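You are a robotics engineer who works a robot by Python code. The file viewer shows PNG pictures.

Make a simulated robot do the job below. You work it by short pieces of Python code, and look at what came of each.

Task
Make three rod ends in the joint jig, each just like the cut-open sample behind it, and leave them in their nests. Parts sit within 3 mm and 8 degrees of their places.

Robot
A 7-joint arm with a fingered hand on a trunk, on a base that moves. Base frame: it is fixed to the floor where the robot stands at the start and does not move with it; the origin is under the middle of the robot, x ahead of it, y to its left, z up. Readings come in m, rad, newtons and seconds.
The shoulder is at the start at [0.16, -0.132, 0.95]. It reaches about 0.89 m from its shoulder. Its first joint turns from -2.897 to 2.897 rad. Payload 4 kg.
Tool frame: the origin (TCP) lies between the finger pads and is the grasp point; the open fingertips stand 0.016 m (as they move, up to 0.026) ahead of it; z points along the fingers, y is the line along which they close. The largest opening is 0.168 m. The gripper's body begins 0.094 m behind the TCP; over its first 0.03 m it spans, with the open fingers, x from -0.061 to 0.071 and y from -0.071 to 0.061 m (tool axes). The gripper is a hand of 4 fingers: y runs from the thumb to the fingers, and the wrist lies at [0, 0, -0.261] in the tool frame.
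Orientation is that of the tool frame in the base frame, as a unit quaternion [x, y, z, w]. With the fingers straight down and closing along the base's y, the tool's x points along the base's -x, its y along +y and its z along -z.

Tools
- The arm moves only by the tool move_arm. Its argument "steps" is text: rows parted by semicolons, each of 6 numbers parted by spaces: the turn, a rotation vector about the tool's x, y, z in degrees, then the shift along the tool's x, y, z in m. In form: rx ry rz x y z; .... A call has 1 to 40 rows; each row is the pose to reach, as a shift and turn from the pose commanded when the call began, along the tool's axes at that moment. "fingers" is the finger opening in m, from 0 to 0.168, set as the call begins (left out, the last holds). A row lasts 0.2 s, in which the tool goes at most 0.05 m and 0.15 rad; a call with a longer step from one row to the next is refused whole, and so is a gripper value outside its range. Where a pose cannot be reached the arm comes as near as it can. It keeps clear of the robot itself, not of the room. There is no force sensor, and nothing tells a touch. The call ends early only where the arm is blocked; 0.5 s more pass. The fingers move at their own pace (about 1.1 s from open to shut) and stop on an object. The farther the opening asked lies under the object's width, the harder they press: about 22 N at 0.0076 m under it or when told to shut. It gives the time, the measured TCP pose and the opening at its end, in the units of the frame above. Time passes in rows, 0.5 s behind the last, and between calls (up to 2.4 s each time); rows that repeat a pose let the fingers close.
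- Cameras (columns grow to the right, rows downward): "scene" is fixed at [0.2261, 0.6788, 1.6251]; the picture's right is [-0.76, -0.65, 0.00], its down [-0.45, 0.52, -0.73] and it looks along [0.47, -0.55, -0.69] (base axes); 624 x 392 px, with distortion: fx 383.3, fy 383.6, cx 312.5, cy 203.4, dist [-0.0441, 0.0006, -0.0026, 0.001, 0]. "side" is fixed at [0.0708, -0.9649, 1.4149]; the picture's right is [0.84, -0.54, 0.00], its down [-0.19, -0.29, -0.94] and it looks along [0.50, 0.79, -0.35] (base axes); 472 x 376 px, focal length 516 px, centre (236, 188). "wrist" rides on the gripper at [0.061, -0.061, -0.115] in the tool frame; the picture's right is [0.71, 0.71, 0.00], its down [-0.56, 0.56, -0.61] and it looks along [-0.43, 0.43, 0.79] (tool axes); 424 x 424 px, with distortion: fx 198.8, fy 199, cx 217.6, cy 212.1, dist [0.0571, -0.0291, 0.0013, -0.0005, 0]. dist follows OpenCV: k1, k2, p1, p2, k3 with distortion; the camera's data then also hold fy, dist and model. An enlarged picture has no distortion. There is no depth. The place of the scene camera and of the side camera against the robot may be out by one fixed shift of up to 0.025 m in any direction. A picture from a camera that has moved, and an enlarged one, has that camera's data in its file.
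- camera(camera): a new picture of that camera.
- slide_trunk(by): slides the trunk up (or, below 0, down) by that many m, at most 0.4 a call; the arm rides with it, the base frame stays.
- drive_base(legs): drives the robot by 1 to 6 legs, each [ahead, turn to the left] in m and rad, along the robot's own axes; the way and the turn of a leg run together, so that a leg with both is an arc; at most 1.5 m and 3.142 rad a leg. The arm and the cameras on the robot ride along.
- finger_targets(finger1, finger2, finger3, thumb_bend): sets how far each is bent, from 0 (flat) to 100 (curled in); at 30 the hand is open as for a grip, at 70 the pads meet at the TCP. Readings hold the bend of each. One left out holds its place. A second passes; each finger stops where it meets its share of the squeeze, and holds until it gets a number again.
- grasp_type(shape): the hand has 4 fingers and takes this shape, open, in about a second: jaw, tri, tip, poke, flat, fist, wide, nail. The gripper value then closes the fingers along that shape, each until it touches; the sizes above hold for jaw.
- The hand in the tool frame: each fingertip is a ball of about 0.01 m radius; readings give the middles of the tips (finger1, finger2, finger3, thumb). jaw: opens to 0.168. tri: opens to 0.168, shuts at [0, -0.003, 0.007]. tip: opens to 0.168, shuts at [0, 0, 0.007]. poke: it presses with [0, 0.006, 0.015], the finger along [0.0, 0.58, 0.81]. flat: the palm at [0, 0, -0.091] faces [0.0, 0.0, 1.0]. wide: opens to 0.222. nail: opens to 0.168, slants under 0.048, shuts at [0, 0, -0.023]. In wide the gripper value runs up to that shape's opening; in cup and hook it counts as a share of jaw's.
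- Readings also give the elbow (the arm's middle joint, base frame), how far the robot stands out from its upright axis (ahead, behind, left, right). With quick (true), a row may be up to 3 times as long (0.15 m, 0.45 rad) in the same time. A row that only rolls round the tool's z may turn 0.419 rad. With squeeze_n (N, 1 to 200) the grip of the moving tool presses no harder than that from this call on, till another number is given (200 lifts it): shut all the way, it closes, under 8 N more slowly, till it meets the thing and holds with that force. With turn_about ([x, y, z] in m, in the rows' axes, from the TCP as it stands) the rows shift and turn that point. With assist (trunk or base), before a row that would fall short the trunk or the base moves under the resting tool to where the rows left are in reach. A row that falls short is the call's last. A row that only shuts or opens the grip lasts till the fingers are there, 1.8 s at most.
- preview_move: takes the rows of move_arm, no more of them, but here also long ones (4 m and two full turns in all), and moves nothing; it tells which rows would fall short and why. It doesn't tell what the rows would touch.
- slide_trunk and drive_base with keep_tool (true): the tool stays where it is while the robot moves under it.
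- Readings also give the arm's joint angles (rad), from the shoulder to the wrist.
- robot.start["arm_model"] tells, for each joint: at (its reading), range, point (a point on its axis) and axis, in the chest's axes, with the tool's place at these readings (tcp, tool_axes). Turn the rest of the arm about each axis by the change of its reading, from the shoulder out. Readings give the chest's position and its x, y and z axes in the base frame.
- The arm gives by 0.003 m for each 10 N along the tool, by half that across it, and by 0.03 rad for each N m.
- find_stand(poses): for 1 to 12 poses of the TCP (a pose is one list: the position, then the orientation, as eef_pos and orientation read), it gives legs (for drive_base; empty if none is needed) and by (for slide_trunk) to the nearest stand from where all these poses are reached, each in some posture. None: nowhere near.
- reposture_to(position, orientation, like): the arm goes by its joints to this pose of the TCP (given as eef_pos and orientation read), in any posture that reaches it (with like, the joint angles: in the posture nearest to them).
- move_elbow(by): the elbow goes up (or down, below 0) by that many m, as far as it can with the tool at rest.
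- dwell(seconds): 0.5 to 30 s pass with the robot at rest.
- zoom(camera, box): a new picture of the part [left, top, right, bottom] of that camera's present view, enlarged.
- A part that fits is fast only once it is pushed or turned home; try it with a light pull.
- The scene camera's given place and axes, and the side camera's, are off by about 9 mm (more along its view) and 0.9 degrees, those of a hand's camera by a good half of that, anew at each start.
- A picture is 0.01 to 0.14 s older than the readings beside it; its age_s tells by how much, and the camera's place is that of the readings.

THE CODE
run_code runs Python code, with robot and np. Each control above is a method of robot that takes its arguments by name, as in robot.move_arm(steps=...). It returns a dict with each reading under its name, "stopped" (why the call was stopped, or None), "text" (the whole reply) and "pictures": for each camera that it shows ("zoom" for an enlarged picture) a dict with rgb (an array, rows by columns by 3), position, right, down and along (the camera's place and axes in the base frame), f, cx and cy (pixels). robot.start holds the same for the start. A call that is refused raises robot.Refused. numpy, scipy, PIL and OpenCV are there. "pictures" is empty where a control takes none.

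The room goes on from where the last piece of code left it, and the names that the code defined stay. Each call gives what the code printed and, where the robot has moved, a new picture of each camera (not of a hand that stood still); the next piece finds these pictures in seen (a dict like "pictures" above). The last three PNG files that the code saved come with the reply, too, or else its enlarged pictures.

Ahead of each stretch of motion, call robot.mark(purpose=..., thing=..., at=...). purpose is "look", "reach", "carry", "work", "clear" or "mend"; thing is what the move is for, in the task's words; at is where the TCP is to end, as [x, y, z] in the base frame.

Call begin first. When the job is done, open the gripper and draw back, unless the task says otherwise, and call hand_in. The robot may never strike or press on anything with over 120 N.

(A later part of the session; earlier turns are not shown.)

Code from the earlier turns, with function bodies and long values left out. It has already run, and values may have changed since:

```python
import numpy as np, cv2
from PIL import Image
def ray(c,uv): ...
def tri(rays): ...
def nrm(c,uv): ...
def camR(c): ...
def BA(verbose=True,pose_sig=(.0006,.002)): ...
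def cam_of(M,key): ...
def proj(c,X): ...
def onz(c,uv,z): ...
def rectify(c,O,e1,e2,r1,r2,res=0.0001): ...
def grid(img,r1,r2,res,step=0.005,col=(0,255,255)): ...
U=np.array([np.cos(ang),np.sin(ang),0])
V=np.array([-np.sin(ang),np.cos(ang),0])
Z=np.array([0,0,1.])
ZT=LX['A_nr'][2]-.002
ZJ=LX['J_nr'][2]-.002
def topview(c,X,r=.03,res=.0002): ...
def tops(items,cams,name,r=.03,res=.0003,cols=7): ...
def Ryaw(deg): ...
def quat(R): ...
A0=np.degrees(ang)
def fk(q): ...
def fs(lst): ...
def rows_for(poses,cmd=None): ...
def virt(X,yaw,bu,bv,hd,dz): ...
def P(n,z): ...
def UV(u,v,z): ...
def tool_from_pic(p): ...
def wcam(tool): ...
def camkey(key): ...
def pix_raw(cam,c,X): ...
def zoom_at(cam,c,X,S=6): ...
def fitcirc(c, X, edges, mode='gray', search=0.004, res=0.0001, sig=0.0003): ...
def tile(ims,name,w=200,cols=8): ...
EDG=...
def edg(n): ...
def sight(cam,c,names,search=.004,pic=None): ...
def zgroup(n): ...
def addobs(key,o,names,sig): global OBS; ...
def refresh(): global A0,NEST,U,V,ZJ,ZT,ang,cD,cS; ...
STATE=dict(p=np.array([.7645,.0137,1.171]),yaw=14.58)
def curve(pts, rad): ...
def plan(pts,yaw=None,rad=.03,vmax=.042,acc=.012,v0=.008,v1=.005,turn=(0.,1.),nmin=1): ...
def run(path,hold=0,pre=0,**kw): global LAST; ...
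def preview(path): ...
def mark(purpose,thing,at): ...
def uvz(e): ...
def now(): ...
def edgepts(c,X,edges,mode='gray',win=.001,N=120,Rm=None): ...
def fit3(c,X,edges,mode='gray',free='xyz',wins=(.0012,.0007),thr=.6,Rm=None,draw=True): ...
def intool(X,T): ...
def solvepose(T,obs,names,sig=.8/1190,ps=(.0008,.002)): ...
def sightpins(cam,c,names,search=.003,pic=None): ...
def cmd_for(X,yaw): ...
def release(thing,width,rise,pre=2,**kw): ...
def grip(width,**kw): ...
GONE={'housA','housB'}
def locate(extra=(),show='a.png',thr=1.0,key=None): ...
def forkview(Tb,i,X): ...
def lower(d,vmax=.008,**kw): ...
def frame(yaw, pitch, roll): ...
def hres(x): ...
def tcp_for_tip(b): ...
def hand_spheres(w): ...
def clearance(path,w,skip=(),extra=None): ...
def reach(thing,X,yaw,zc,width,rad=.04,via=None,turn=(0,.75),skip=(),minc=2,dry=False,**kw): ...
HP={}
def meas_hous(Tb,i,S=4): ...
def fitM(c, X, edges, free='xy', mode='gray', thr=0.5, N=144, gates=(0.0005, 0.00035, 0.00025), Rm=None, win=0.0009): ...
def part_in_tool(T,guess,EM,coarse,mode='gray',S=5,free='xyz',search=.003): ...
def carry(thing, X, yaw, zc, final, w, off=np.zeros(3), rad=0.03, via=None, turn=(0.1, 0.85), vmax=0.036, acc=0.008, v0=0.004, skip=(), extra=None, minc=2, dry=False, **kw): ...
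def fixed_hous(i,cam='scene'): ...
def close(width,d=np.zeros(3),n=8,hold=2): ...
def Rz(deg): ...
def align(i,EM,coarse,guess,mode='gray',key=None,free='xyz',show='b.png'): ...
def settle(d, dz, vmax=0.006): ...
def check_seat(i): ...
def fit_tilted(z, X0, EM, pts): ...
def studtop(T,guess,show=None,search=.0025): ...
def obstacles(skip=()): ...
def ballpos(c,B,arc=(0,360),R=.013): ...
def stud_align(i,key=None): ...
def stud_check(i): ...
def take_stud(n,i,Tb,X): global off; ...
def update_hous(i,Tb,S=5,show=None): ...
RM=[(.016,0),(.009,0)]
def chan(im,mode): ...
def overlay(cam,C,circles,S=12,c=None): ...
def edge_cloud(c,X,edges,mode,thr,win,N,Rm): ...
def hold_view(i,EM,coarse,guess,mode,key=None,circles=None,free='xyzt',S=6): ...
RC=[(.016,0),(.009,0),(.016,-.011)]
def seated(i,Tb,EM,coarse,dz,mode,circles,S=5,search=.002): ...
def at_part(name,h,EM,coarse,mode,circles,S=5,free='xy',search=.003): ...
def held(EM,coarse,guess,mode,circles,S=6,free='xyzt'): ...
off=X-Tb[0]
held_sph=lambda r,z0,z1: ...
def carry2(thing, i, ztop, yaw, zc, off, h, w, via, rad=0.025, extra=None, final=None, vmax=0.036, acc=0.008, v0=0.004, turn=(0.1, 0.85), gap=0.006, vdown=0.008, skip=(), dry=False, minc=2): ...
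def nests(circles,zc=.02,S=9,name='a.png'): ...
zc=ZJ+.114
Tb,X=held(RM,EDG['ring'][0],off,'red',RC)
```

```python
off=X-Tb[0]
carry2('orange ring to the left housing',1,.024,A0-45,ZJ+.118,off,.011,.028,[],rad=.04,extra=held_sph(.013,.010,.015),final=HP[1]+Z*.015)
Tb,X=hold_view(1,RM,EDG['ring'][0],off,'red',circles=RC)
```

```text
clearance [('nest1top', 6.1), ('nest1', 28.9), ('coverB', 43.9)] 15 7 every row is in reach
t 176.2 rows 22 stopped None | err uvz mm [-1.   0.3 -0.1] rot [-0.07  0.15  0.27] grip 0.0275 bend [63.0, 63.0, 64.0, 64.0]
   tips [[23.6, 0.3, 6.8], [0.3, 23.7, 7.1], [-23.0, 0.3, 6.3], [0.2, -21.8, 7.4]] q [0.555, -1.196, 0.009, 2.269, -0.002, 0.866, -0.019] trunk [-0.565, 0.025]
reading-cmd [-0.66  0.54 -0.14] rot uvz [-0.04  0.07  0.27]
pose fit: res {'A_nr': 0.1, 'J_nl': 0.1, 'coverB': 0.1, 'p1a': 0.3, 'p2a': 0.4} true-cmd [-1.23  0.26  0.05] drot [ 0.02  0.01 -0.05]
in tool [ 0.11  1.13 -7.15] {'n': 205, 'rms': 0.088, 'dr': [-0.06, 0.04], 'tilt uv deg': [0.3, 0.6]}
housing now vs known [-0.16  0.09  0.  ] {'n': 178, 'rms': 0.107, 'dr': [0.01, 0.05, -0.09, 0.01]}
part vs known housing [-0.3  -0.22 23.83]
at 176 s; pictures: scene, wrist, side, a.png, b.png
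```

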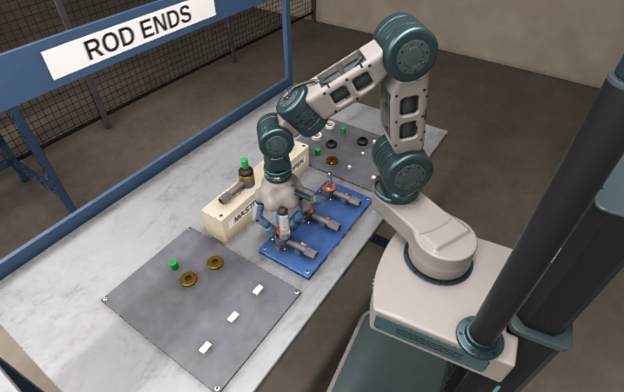

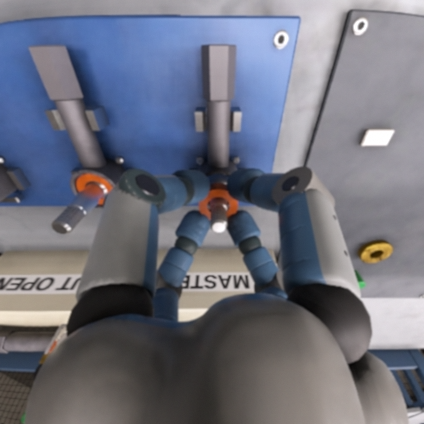

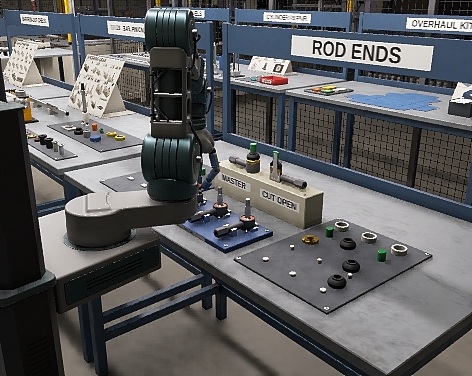

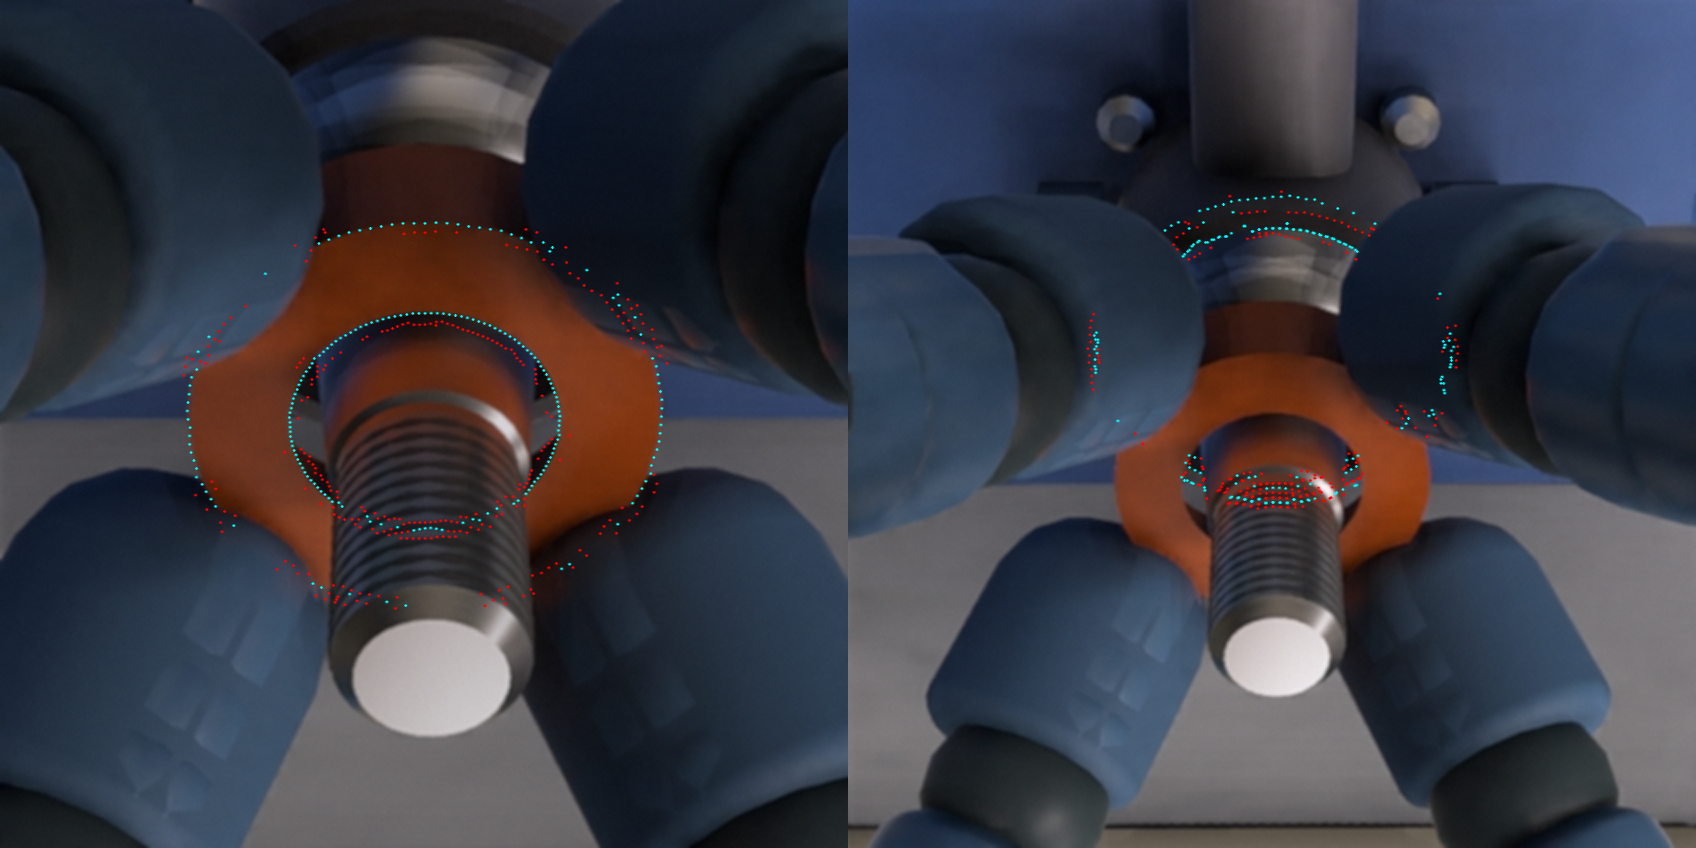

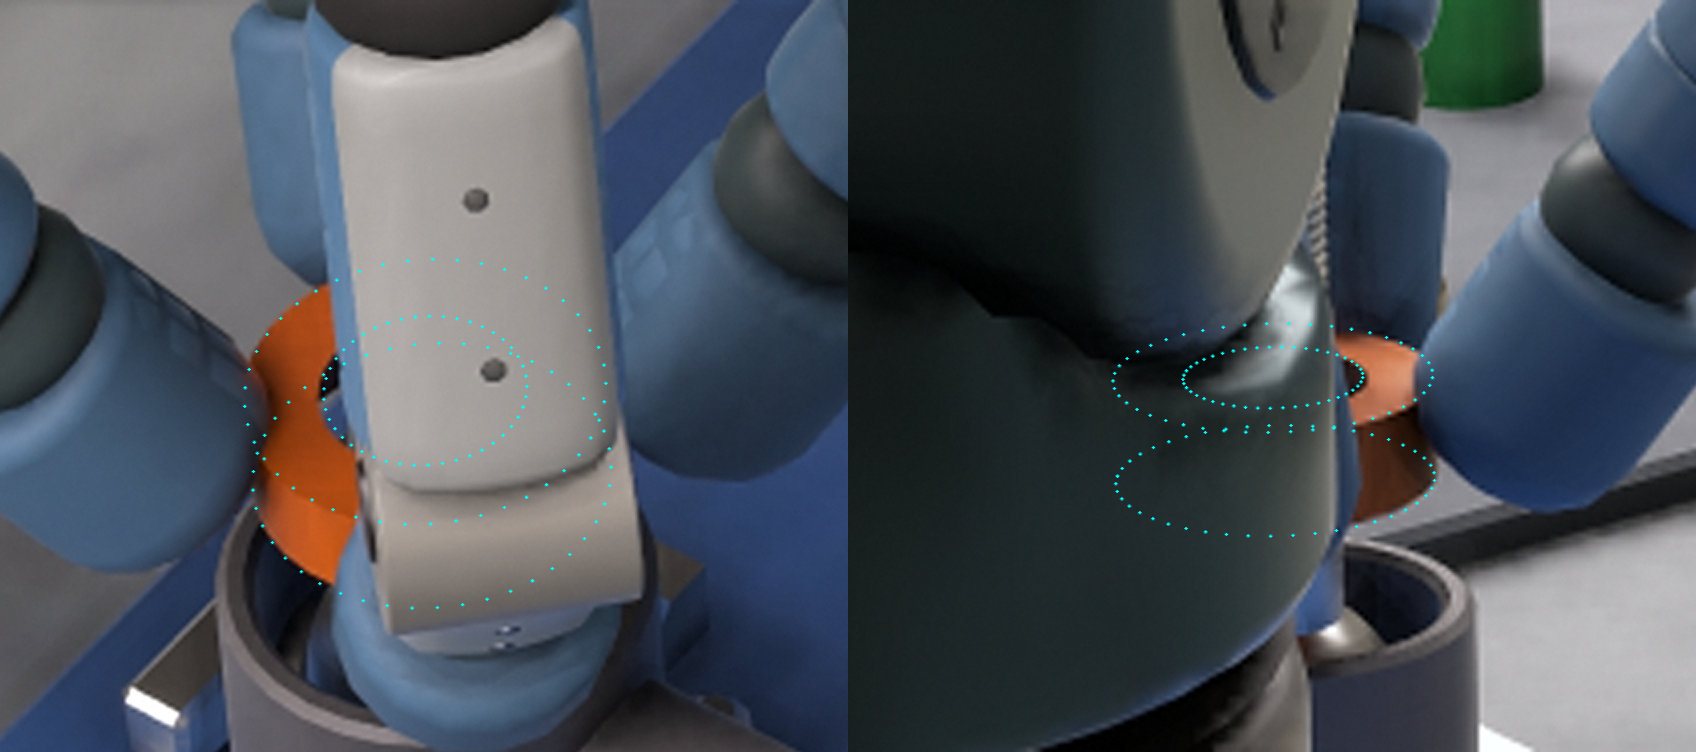

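```python
settle(U*.0003+V*.0003,-.0162,vmax=.004)
Tb,X=hold_view(1,RM,EDG['ring'][0],off,'red',circles=RC)
```

```text
t 177.7 rows 6 stopped None | err uvz mm [-1.9  2.1 -0.1] rot [-0.07  0.15  0.27] grip 0.0276 bend [63.0, 64.0, 64.0, 64.0]
   tips [[23.6, 0.3, 6.8], [-0.4, 23.7, 6.2], [-23.0, 0.3, 6.3], [0.7, -22.2, 7.6]] q [0.552, -1.192, 0.049, 2.29, -0.002, 0.806, -0.021] trunk [-0.565, 0.025]
reading-cmd [0.22 1.18 1.81] rot uvz [-0.09  0.11  0.26]
pose fit: res {'A_nr': 0.1, 'J_nl': 0.4, 'coverB': 0.2, 'p2a': 0.3} true-cmd [-1.07  0.72  0.28] drot [ 0.09 -0.03 -0.01]
in tool [ 0.05  0.96 -7.37] {'n': 193, 'rms': 0.094, 'dr': [-0.02, 0.02], 'tilt uv deg': [1.0, 0.3]}
housing now vs known [-0.16 -0.15  0.  ] {'n': 261, 'rms': 0.123, 'dr': [-0.01, 0.06, -0.03, -0.0]}
part vs known housing [0.1  0.38 7.65]
at 178 s; pictures: scene, wrist, side, a.png, b.png
```

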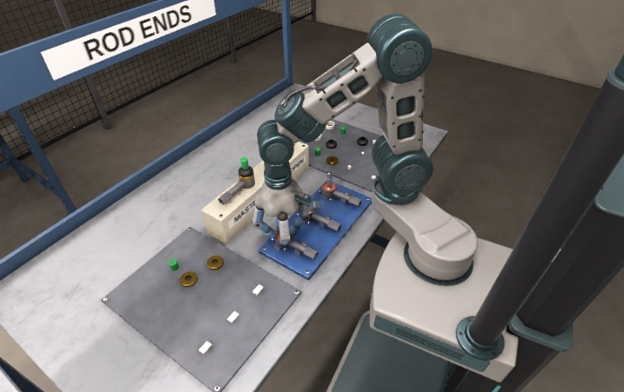

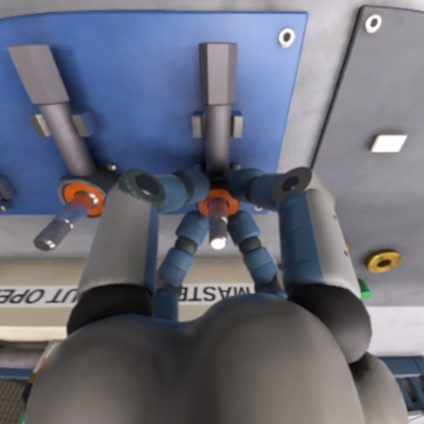

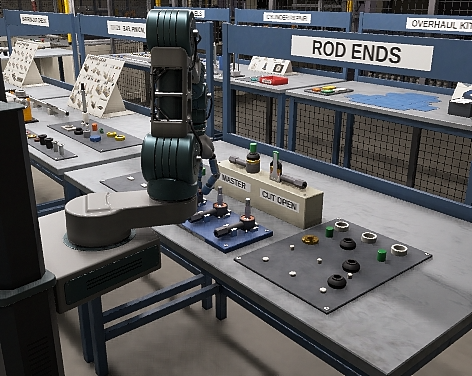

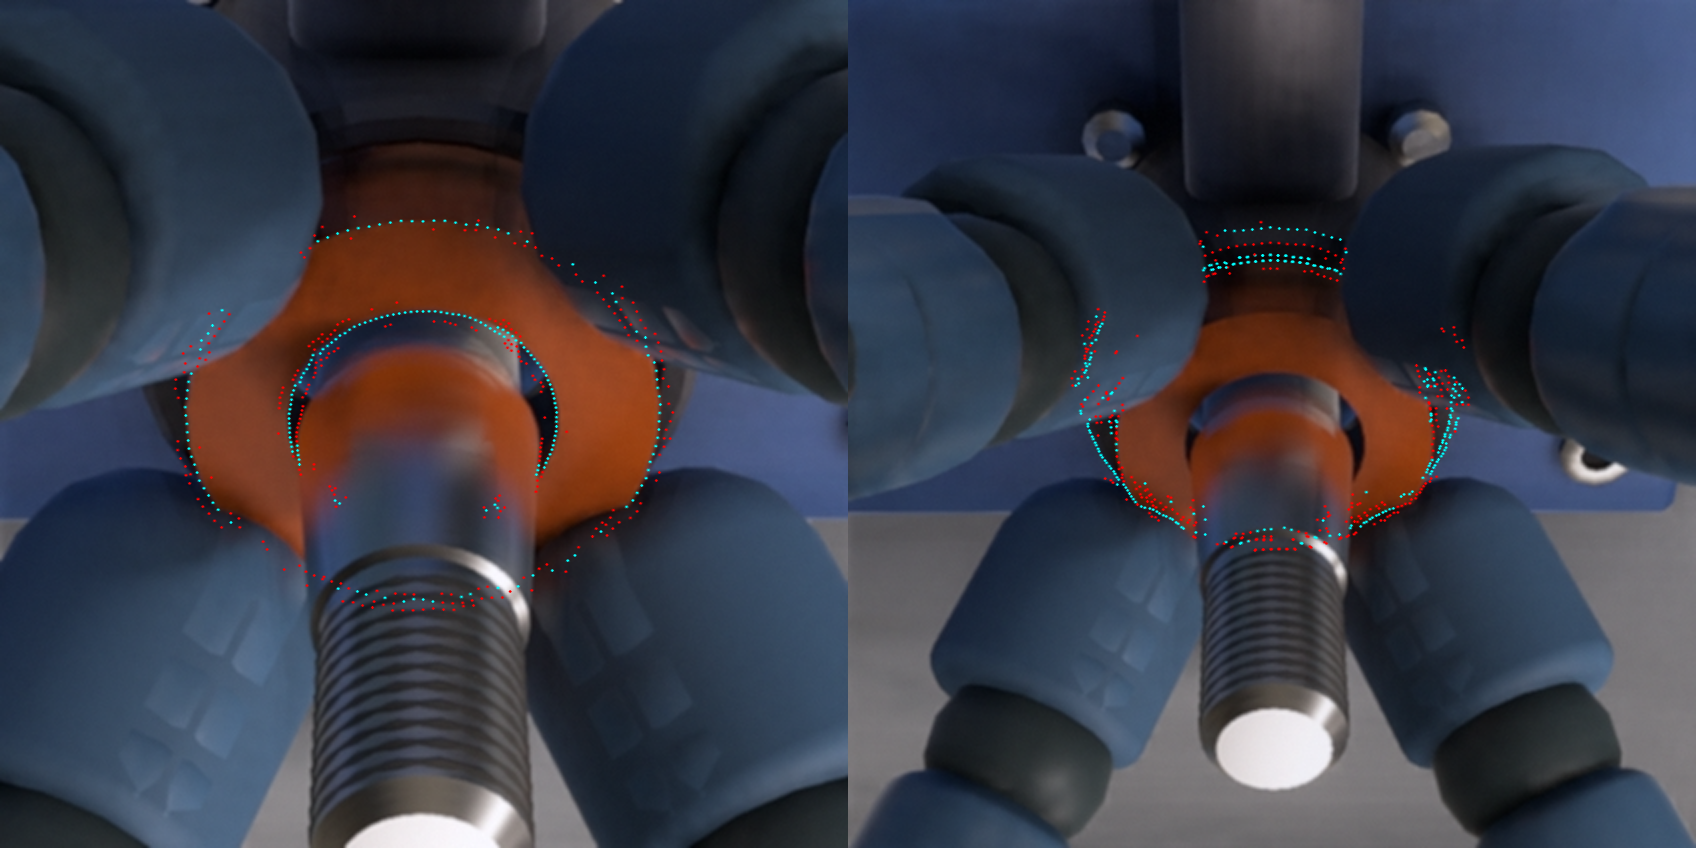

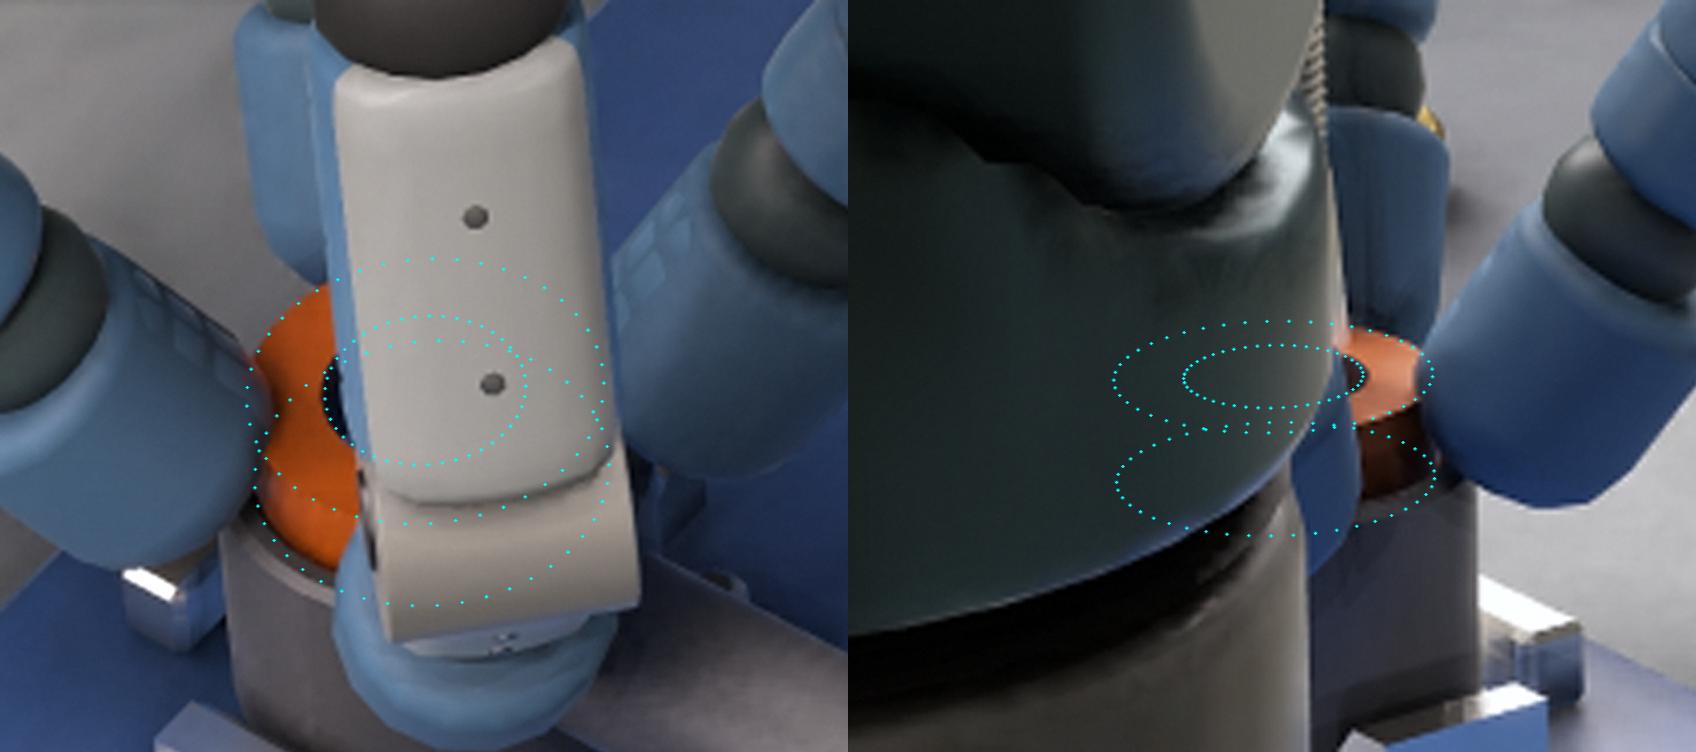

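```python
mark('clear','orange ring in the left housing',STATE['p']+Z*.002)
run([(STATE['p'],STATE['yaw'])]*2+[(STATE['p']+Z*.002,STATE['yaw'])],fingers=.051)
Tb=locate(show=None)
seated(1,Tb,RM,EDG['ring'][0],-.002,'red',[(.009,0),(.0164,.002)])
zc=ZJ+.114
for nm in('coverB','coverA'):
  for y in(-60,-52,-45,-38,-30):
    t=cmd_for(P(nm,ZT+.0176),A0+y)
    print(nm,y,clearance([(t+Z*.09,A0+y),(t,A0+y)],.051,[nm]),clearance([(t+Z*.09,A0+y),(t,A0+y)],.051,['coverA','coverB']))
```

```text
t 179.6 rows 3 stopped None | err uvz mm [-1.3  0.1  0.6] rot [-0.07  0.15  0.27] grip 0.0509 bend [58.0, 58.0, 58.0, 58.0]
   tips [[35.0, 0.2, 7.3], [0.9, 34.6, 7.5], [-34.7, 0.2, 7.2], [-0.1, -35.3, 6.8]] q [0.552, -1.192, 0.045, 2.288, -0.002, 0.81, -0.021] trunk [-0.565, 0.025]
reading-cmd [-0.88  0.9  -0.25] rot uvz [-0.04  0.08  0.24]
pose fit: res {'A_nr': 0.1, 'J_fl': 0.3, 'J_nl': 0.3, 'coverB': 0.1, 'p1a': 0.7} true-cmd [-0.92  0.73 -0.91] drot [ 0.01 -0.03 -0.01]
part vs housing [-0.67  0.12 -1.49] {'n': 206, 'rms': 0.104, 'dr': [-0.04, 0.04], 'tilt uv deg': [-0.0, 0.4]}
coverB -60 [('capA', 11.2), ('coverA', 21.0), ('block', 61.3)] [('capA', 11.2), ('block', 61.3), ('samples', 82.3)]
coverB -52 [('coverA', 15.6), ('capA', 17.0), ('block', 66.7)] [('capA', 17.0), ('block', 66.7), ('samples', 82.7)]
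coverB -45 [('coverA', 11.3), ('capA', 12.5), ('block', 72.3)] [('capA', 12.5), ('block', 72.3), ('samples', 83.6)]
coverB -38 [('capA', 7.0), ('coverA', 7.5), ('block', 73.1)] [('capA', 7.0), ('block', 73.1), ('samples', 84.9)]
coverB -30 [('capA', 0.6), ('coverA', 4.2), ('block', 70.2)] [('capA', 0.6), ('block', 70.2), ('samples', 83.1)]
coverA -60 [('block', -9.9), ('samples', 11.1), ('coverB', 20.2)] [('block', -9.9), ('samples', 11.1), ('capA', 28.0)]
coverA -52 [('block', -4.5), ('samples', 16.5), ('coverB', 17.5)] [('block', -4.5), ('samples', 16.5), ('capA', 25.9)]
coverA -45 [('block', 1.1), ('coverB', 13.0), ('samples', 21.1)] [('block', 1.1), ('samples', 21.1), ('capA', 25.9)]
coverA -38 [('block', 7.4), ('coverB', 9.0), ('samples', 20.3)] [('block', 7.4), ('samples', 20.3), ('capA', 27.5)]
coverA -30 [('coverB', 5.3), ('block', 15.4), ('samples', 21.4)] [('block', 15.4), ('samples', 21.4), ('capA', 31.1)]
at 180 s; pictures: scene, wrist, side, a.png, b.png
```

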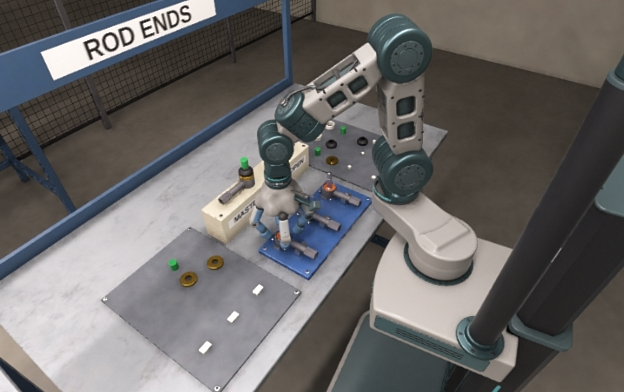

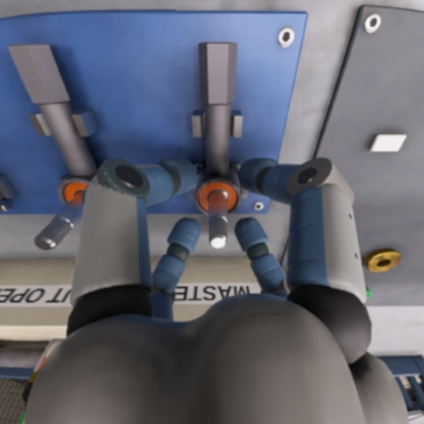

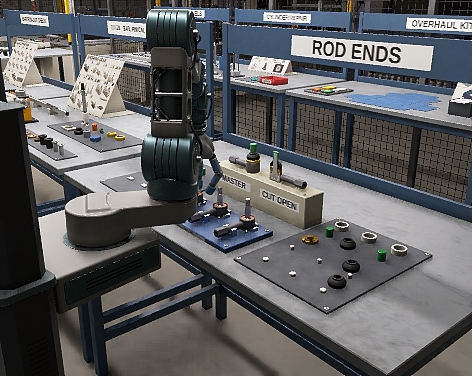

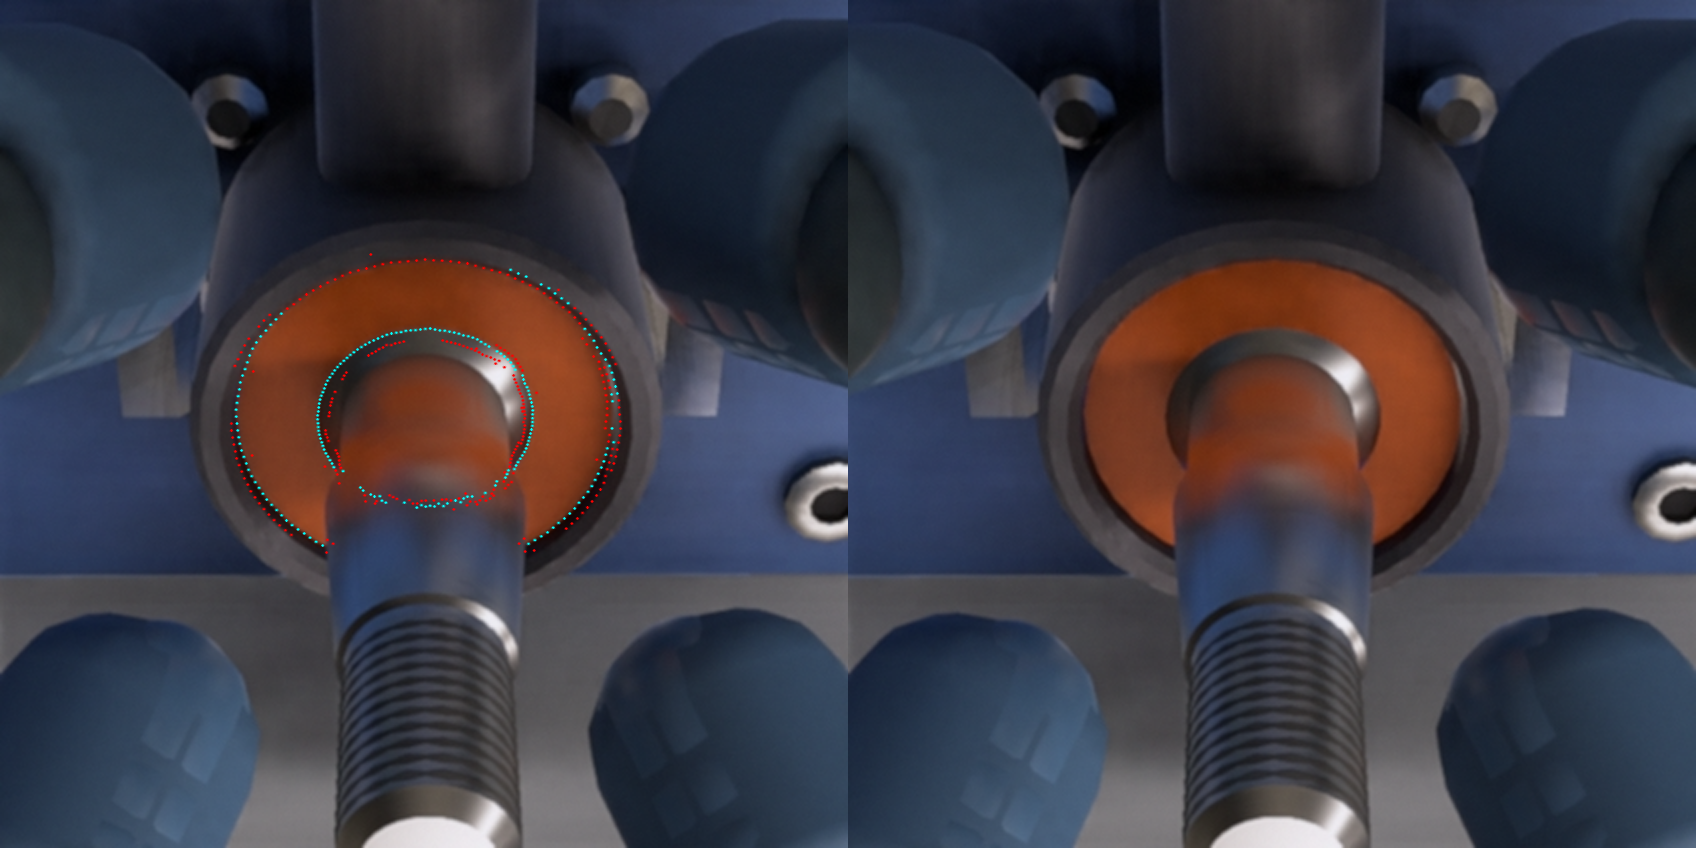

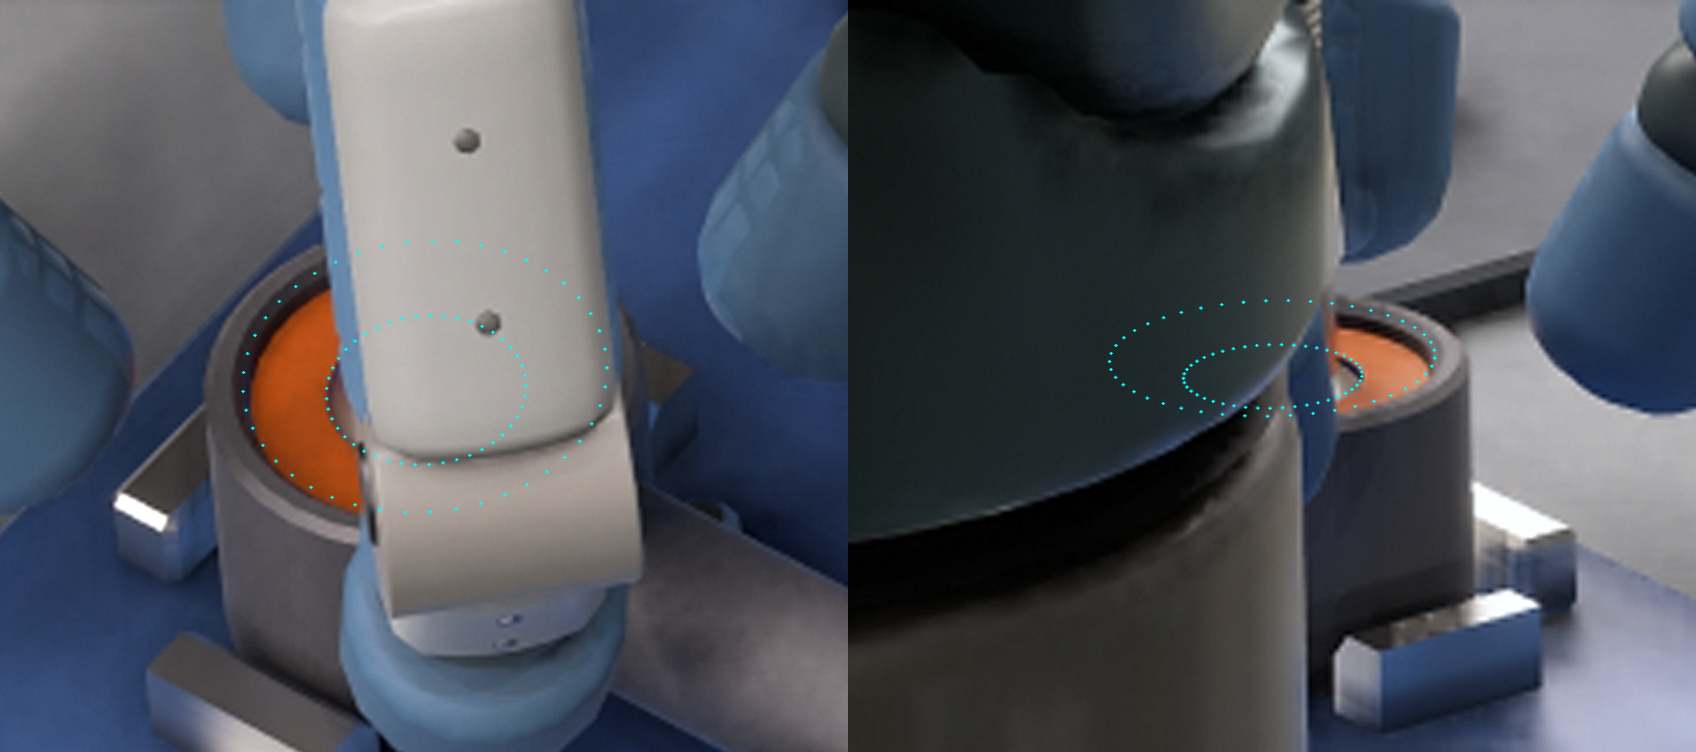

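```python
zc=ZJ+.114
reach('brass cover',P('coverB',ZT+.0176),A0-52,zc,.051,rad=.028,skip=['coverB','nest1'])
CM=[(.0085,0),(.0192,0)]; CC=[(.0085,0),(.02,-.0008),(.02,-.008)]
Tb,X=at_part('coverB',.010,CM,EDG['cover'][0],'red',CC)
```

```text
clearance [('shank1', 11.8), ('coverA', 15.6), ('capA', 17.0)] 13 every row is in reach
t 182.4 rows 13 stopped None | err uvz mm [-1.4  3.   1.6] rot [0.3  0.12 0.05] grip 0.0509 bend [58.0, 58.0, 58.0, 58.0]
   tips [[35.0, 0.2, 7.3], [0.9, 34.6, 7.5], [-34.7, 0.2, 7.2], [-0.1, -35.3, 6.8]] q [0.099, -0.808, 0.691, 1.449, -0.005, 0.998, 0.178] trunk [-0.565, 0.025]
reading-cmd [-1.52  2.17  1.07] rot uvz [0.14 0.08 0.06]
pose fit: res {} true-cmd [-1.46  2.58  1.34] drot [0. 0. 0.]
part vs known [-0.33 -0.51  0.  ] {'n': 175, 'rms': 0.133, 'dr': [-0.06, -0.01]} | in tool [-0.06 -2.46 -8.64] | part - TCP uvz [-0.06 -2.46 -8.64] TCP over tray 18.6
at 182 s; pictures: scene, wrist, side, a.png, b.png
```

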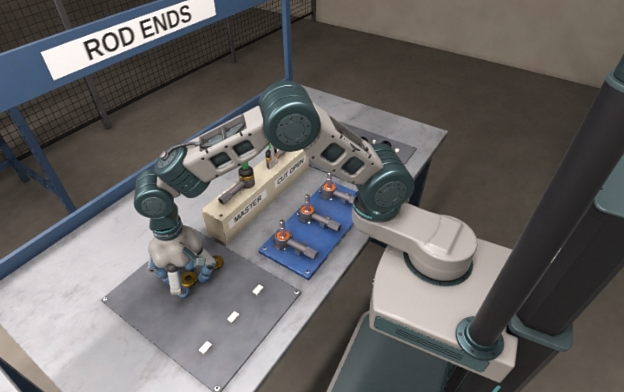

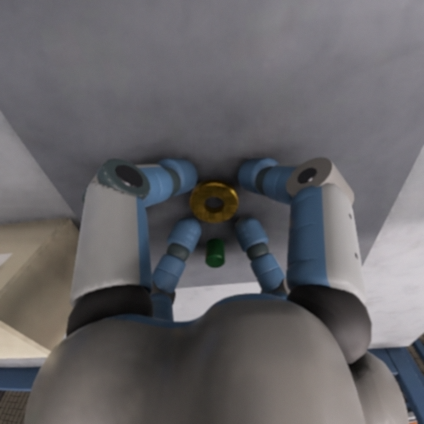

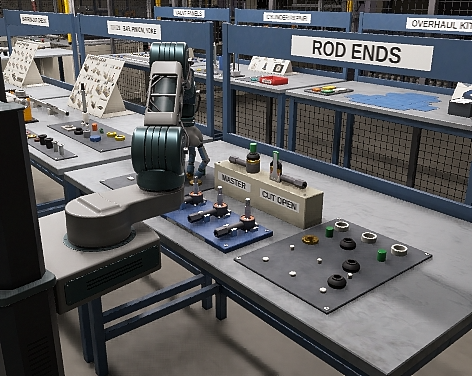

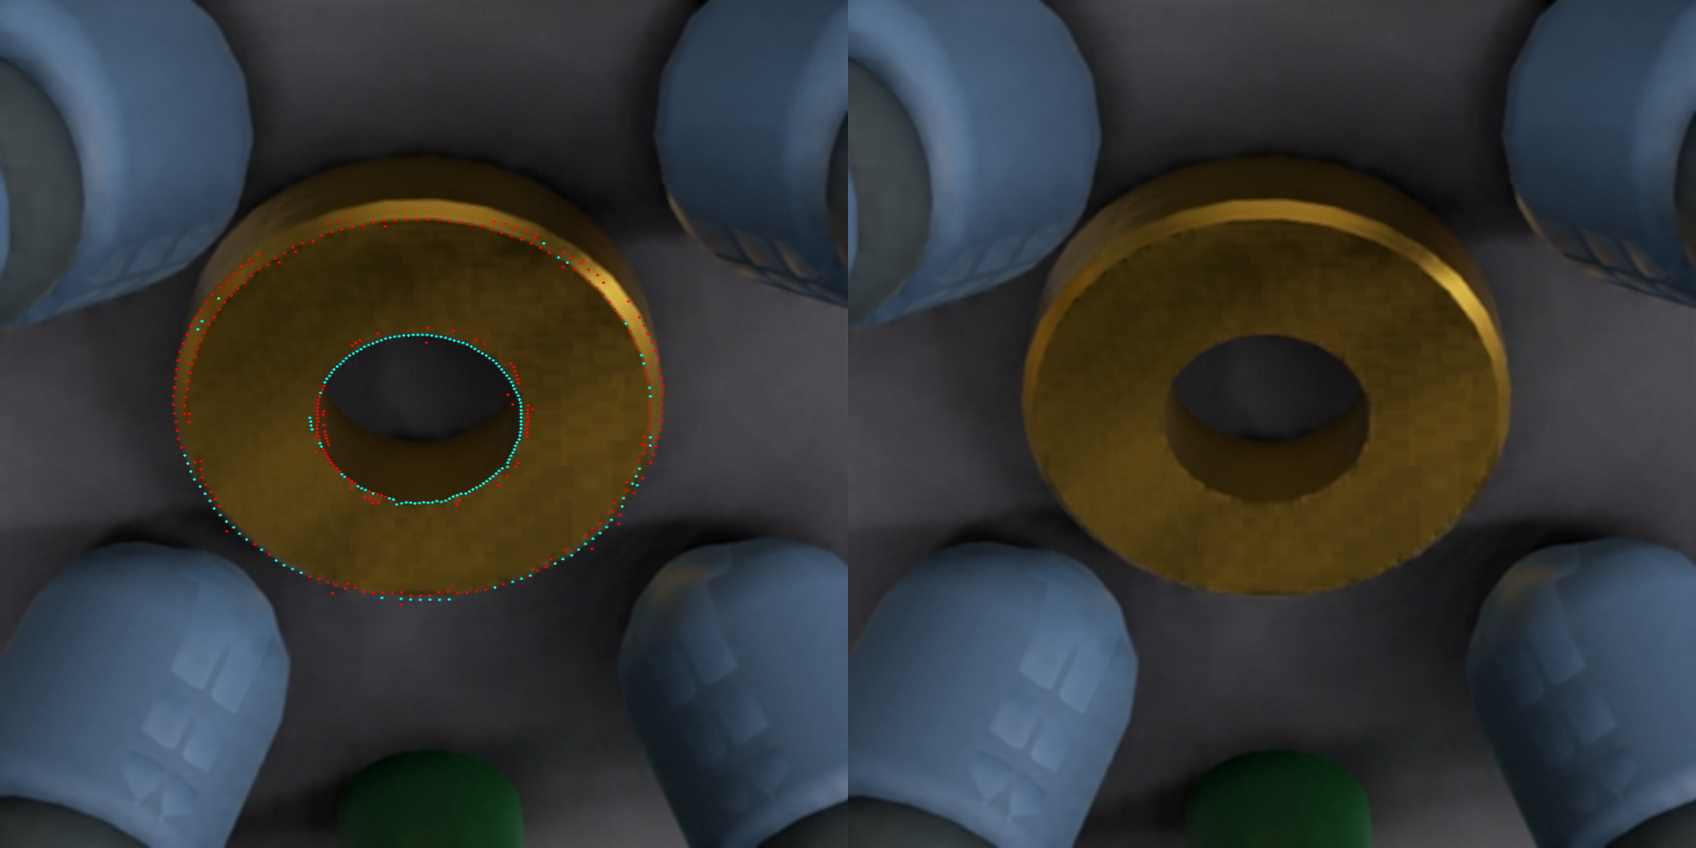

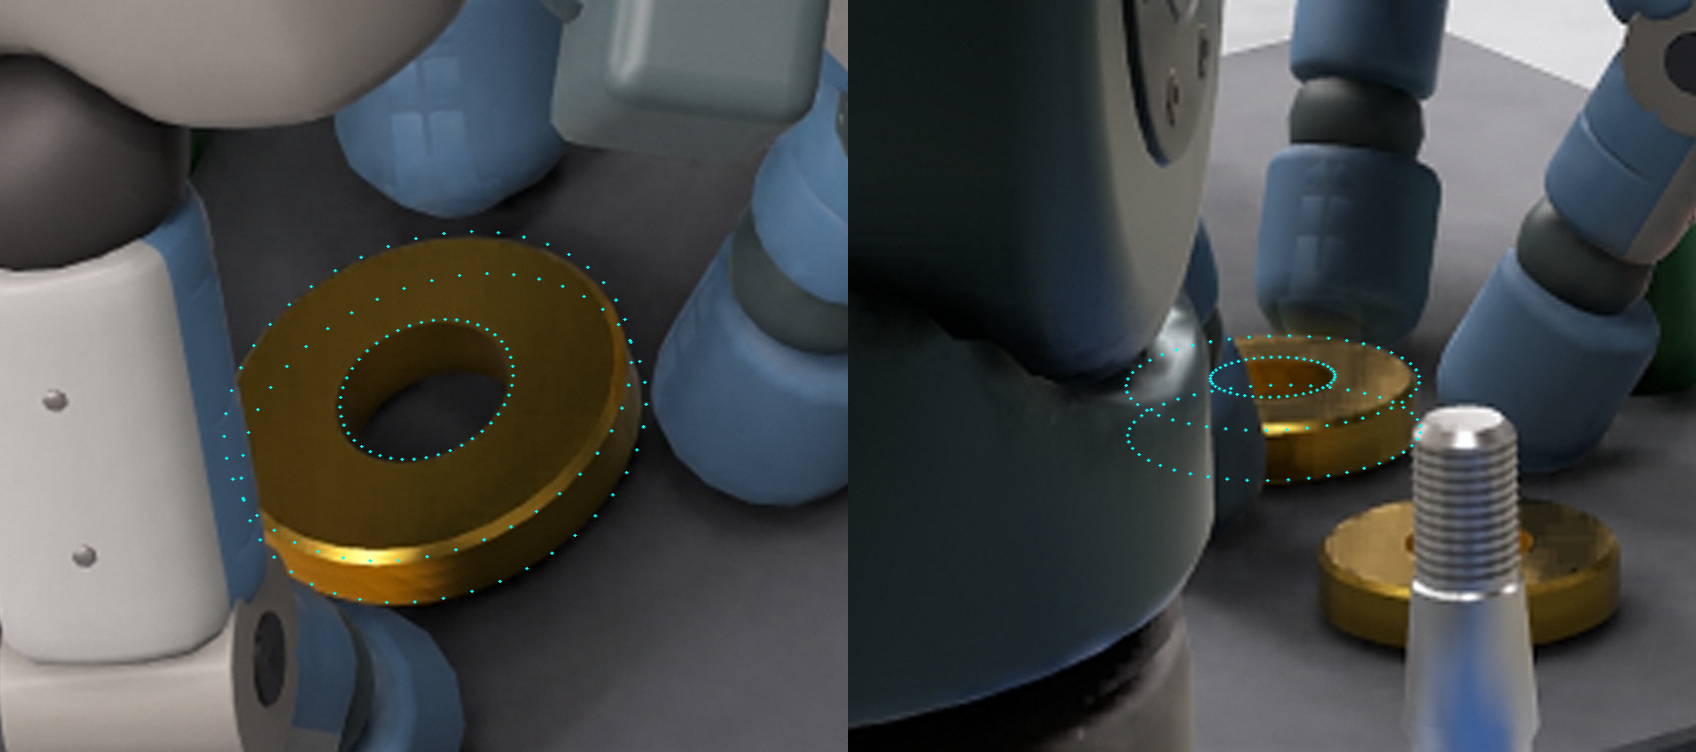

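```python
z=zoom_at('wrist',wcam(Tb),X,5)
for EMx in ([(.0085,0),(.019,0),(.02,-.001)],[(.0085,0),(.0188,0),(.02,-.0012)],[(.0084,0),(.0189,0),(.0199,-.001)]):
    Y,inf,im=fitM(z,X,EMx,'xyzt','red',gates=(.0005,.00035,.00025)); print(EMx,uvz(Y-P('coverB',ZT+.010)),inf)
Image.fromarray(im).save('a.png')
T2=now(); print(uvz(T2[0]-Tb[0]))
```

```text
[(0.0085, 0), (0.019, 0), (0.02, -0.001)] [ 0.33 -0.47 -0.98] {'n': 478, 'rms': 0.086, 'dr': [-0.06, -0.02, 0.04], 'tilt uv deg': [0.1, -0.0]}
[(0.0085, 0), (0.0188, 0), (0.02, -0.0012)] [-0.03 -0.41 -0.44] {'n': 468, 'rms': 0.106, 'dr': [-0.1, 0.1, -0.02], 'tilt uv deg': [0.0, -0.0]}
[(0.0084, 0), (0.0189, 0), (0.0199, -0.001)] [-0.2  -0.39 -0.26] {'n': 482, 'rms': 0.075, 'dr': [-0.01, -0.02, 0.03], 'tilt uv deg': [-0.0, 0.0]}
reading-cmd [-1.52  2.17  1.07] rot uvz [0.14 0.08 0.06]
[-0.07 -0.41 -0.27]
at 182 s; pictures: a.png
```

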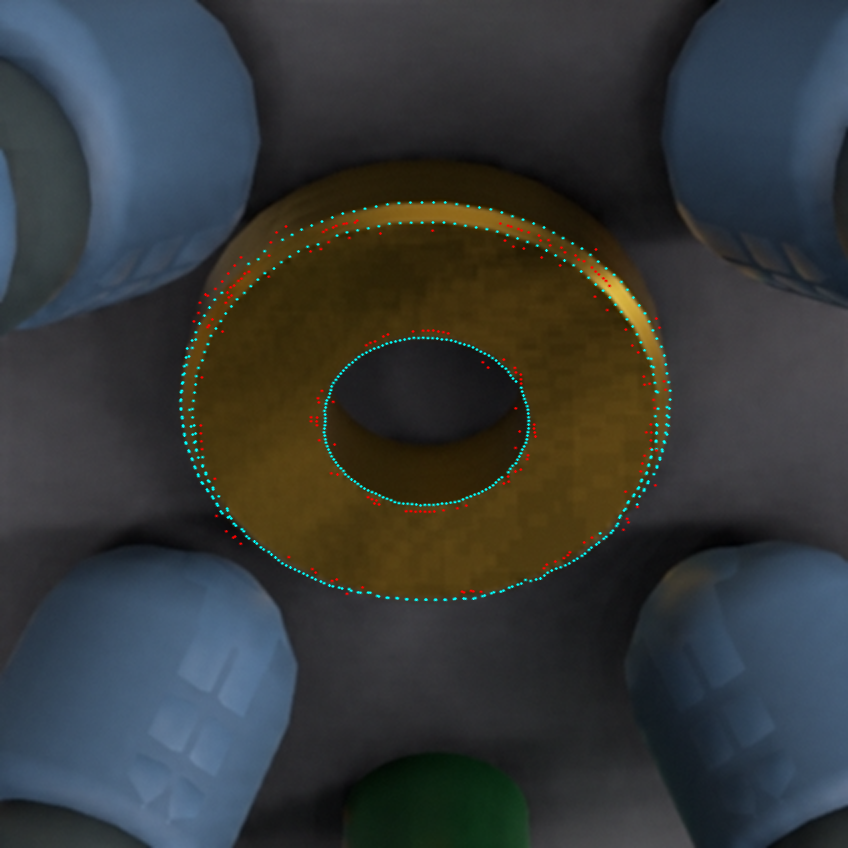

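```python
CM=[(.0084,0),(.0189,0),(.0199,-.001)]; CC=[(.0084,0),(.0199,-.001),(.0199,-.008)]
close(.028,-V*.0012-Z*.0006,n=8,hold=3)
GONE.add('coverB')
mark('carry','brass cover to the left housing',HP[1]+Z*.016)
run(plan([STATE['p']+Z*.008],vmax=.004,acc=.002,v0=.002,v1=.003))
Tb,X=held(CM,EDG['cover'][0],np.array([0,0,-.008]),'red',CC)
```

```text
t 183.4 rows 4 stopped None | err uvz mm [-2.4  1.9  1. ] rot [0.19 0.17 0.05] grip 0.0386 bend [62.0, 62.0, 62.0, 61.0]
   tips [[25.8, -0.5, 6.2], [-0.1, 25.6, 5.1], [-27.1, 0.1, 5.3], [0.2, -27.3, 5.6]] q [0.103, -0.81, 0.691, 1.454, -0.007, 0.997, 0.176] trunk [-0.565, 0.025]
t 184.4 rows 3 stopped None | err uvz mm [-2.3  0.3  0.6] rot [0.3  0.12 0.05] grip 0.038 bend [62.0, 62.0, 62.0, 61.0]
   tips [[25.8, -0.5, 6.2], [-0.1, 25.6, 5.1], [-27.2, -0.4, 6.4], [0.2, -27.3, 5.6]] q [0.106, -0.812, 0.672, 1.461, -0.005, 1.005, 0.176] trunk [-0.565, 0.025]
reading-cmd [-1.45  0.33  0.34] rot uvz [0.28 0.08 0.07]
pose fit: res {} true-cmd [-1.87  0.3   0.47] drot [0. 0. 0.]
in tool [ 0.03  0.08 -8.64] {'n': 456, 'rms': 0.093, 'dr': [0.01, -0.02, 0.01], 'tilt uv deg': [-0.9, -0.7]}
part over tray 16.5
at 184 s; pictures: scene, wrist, side, a.png, b.png
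```

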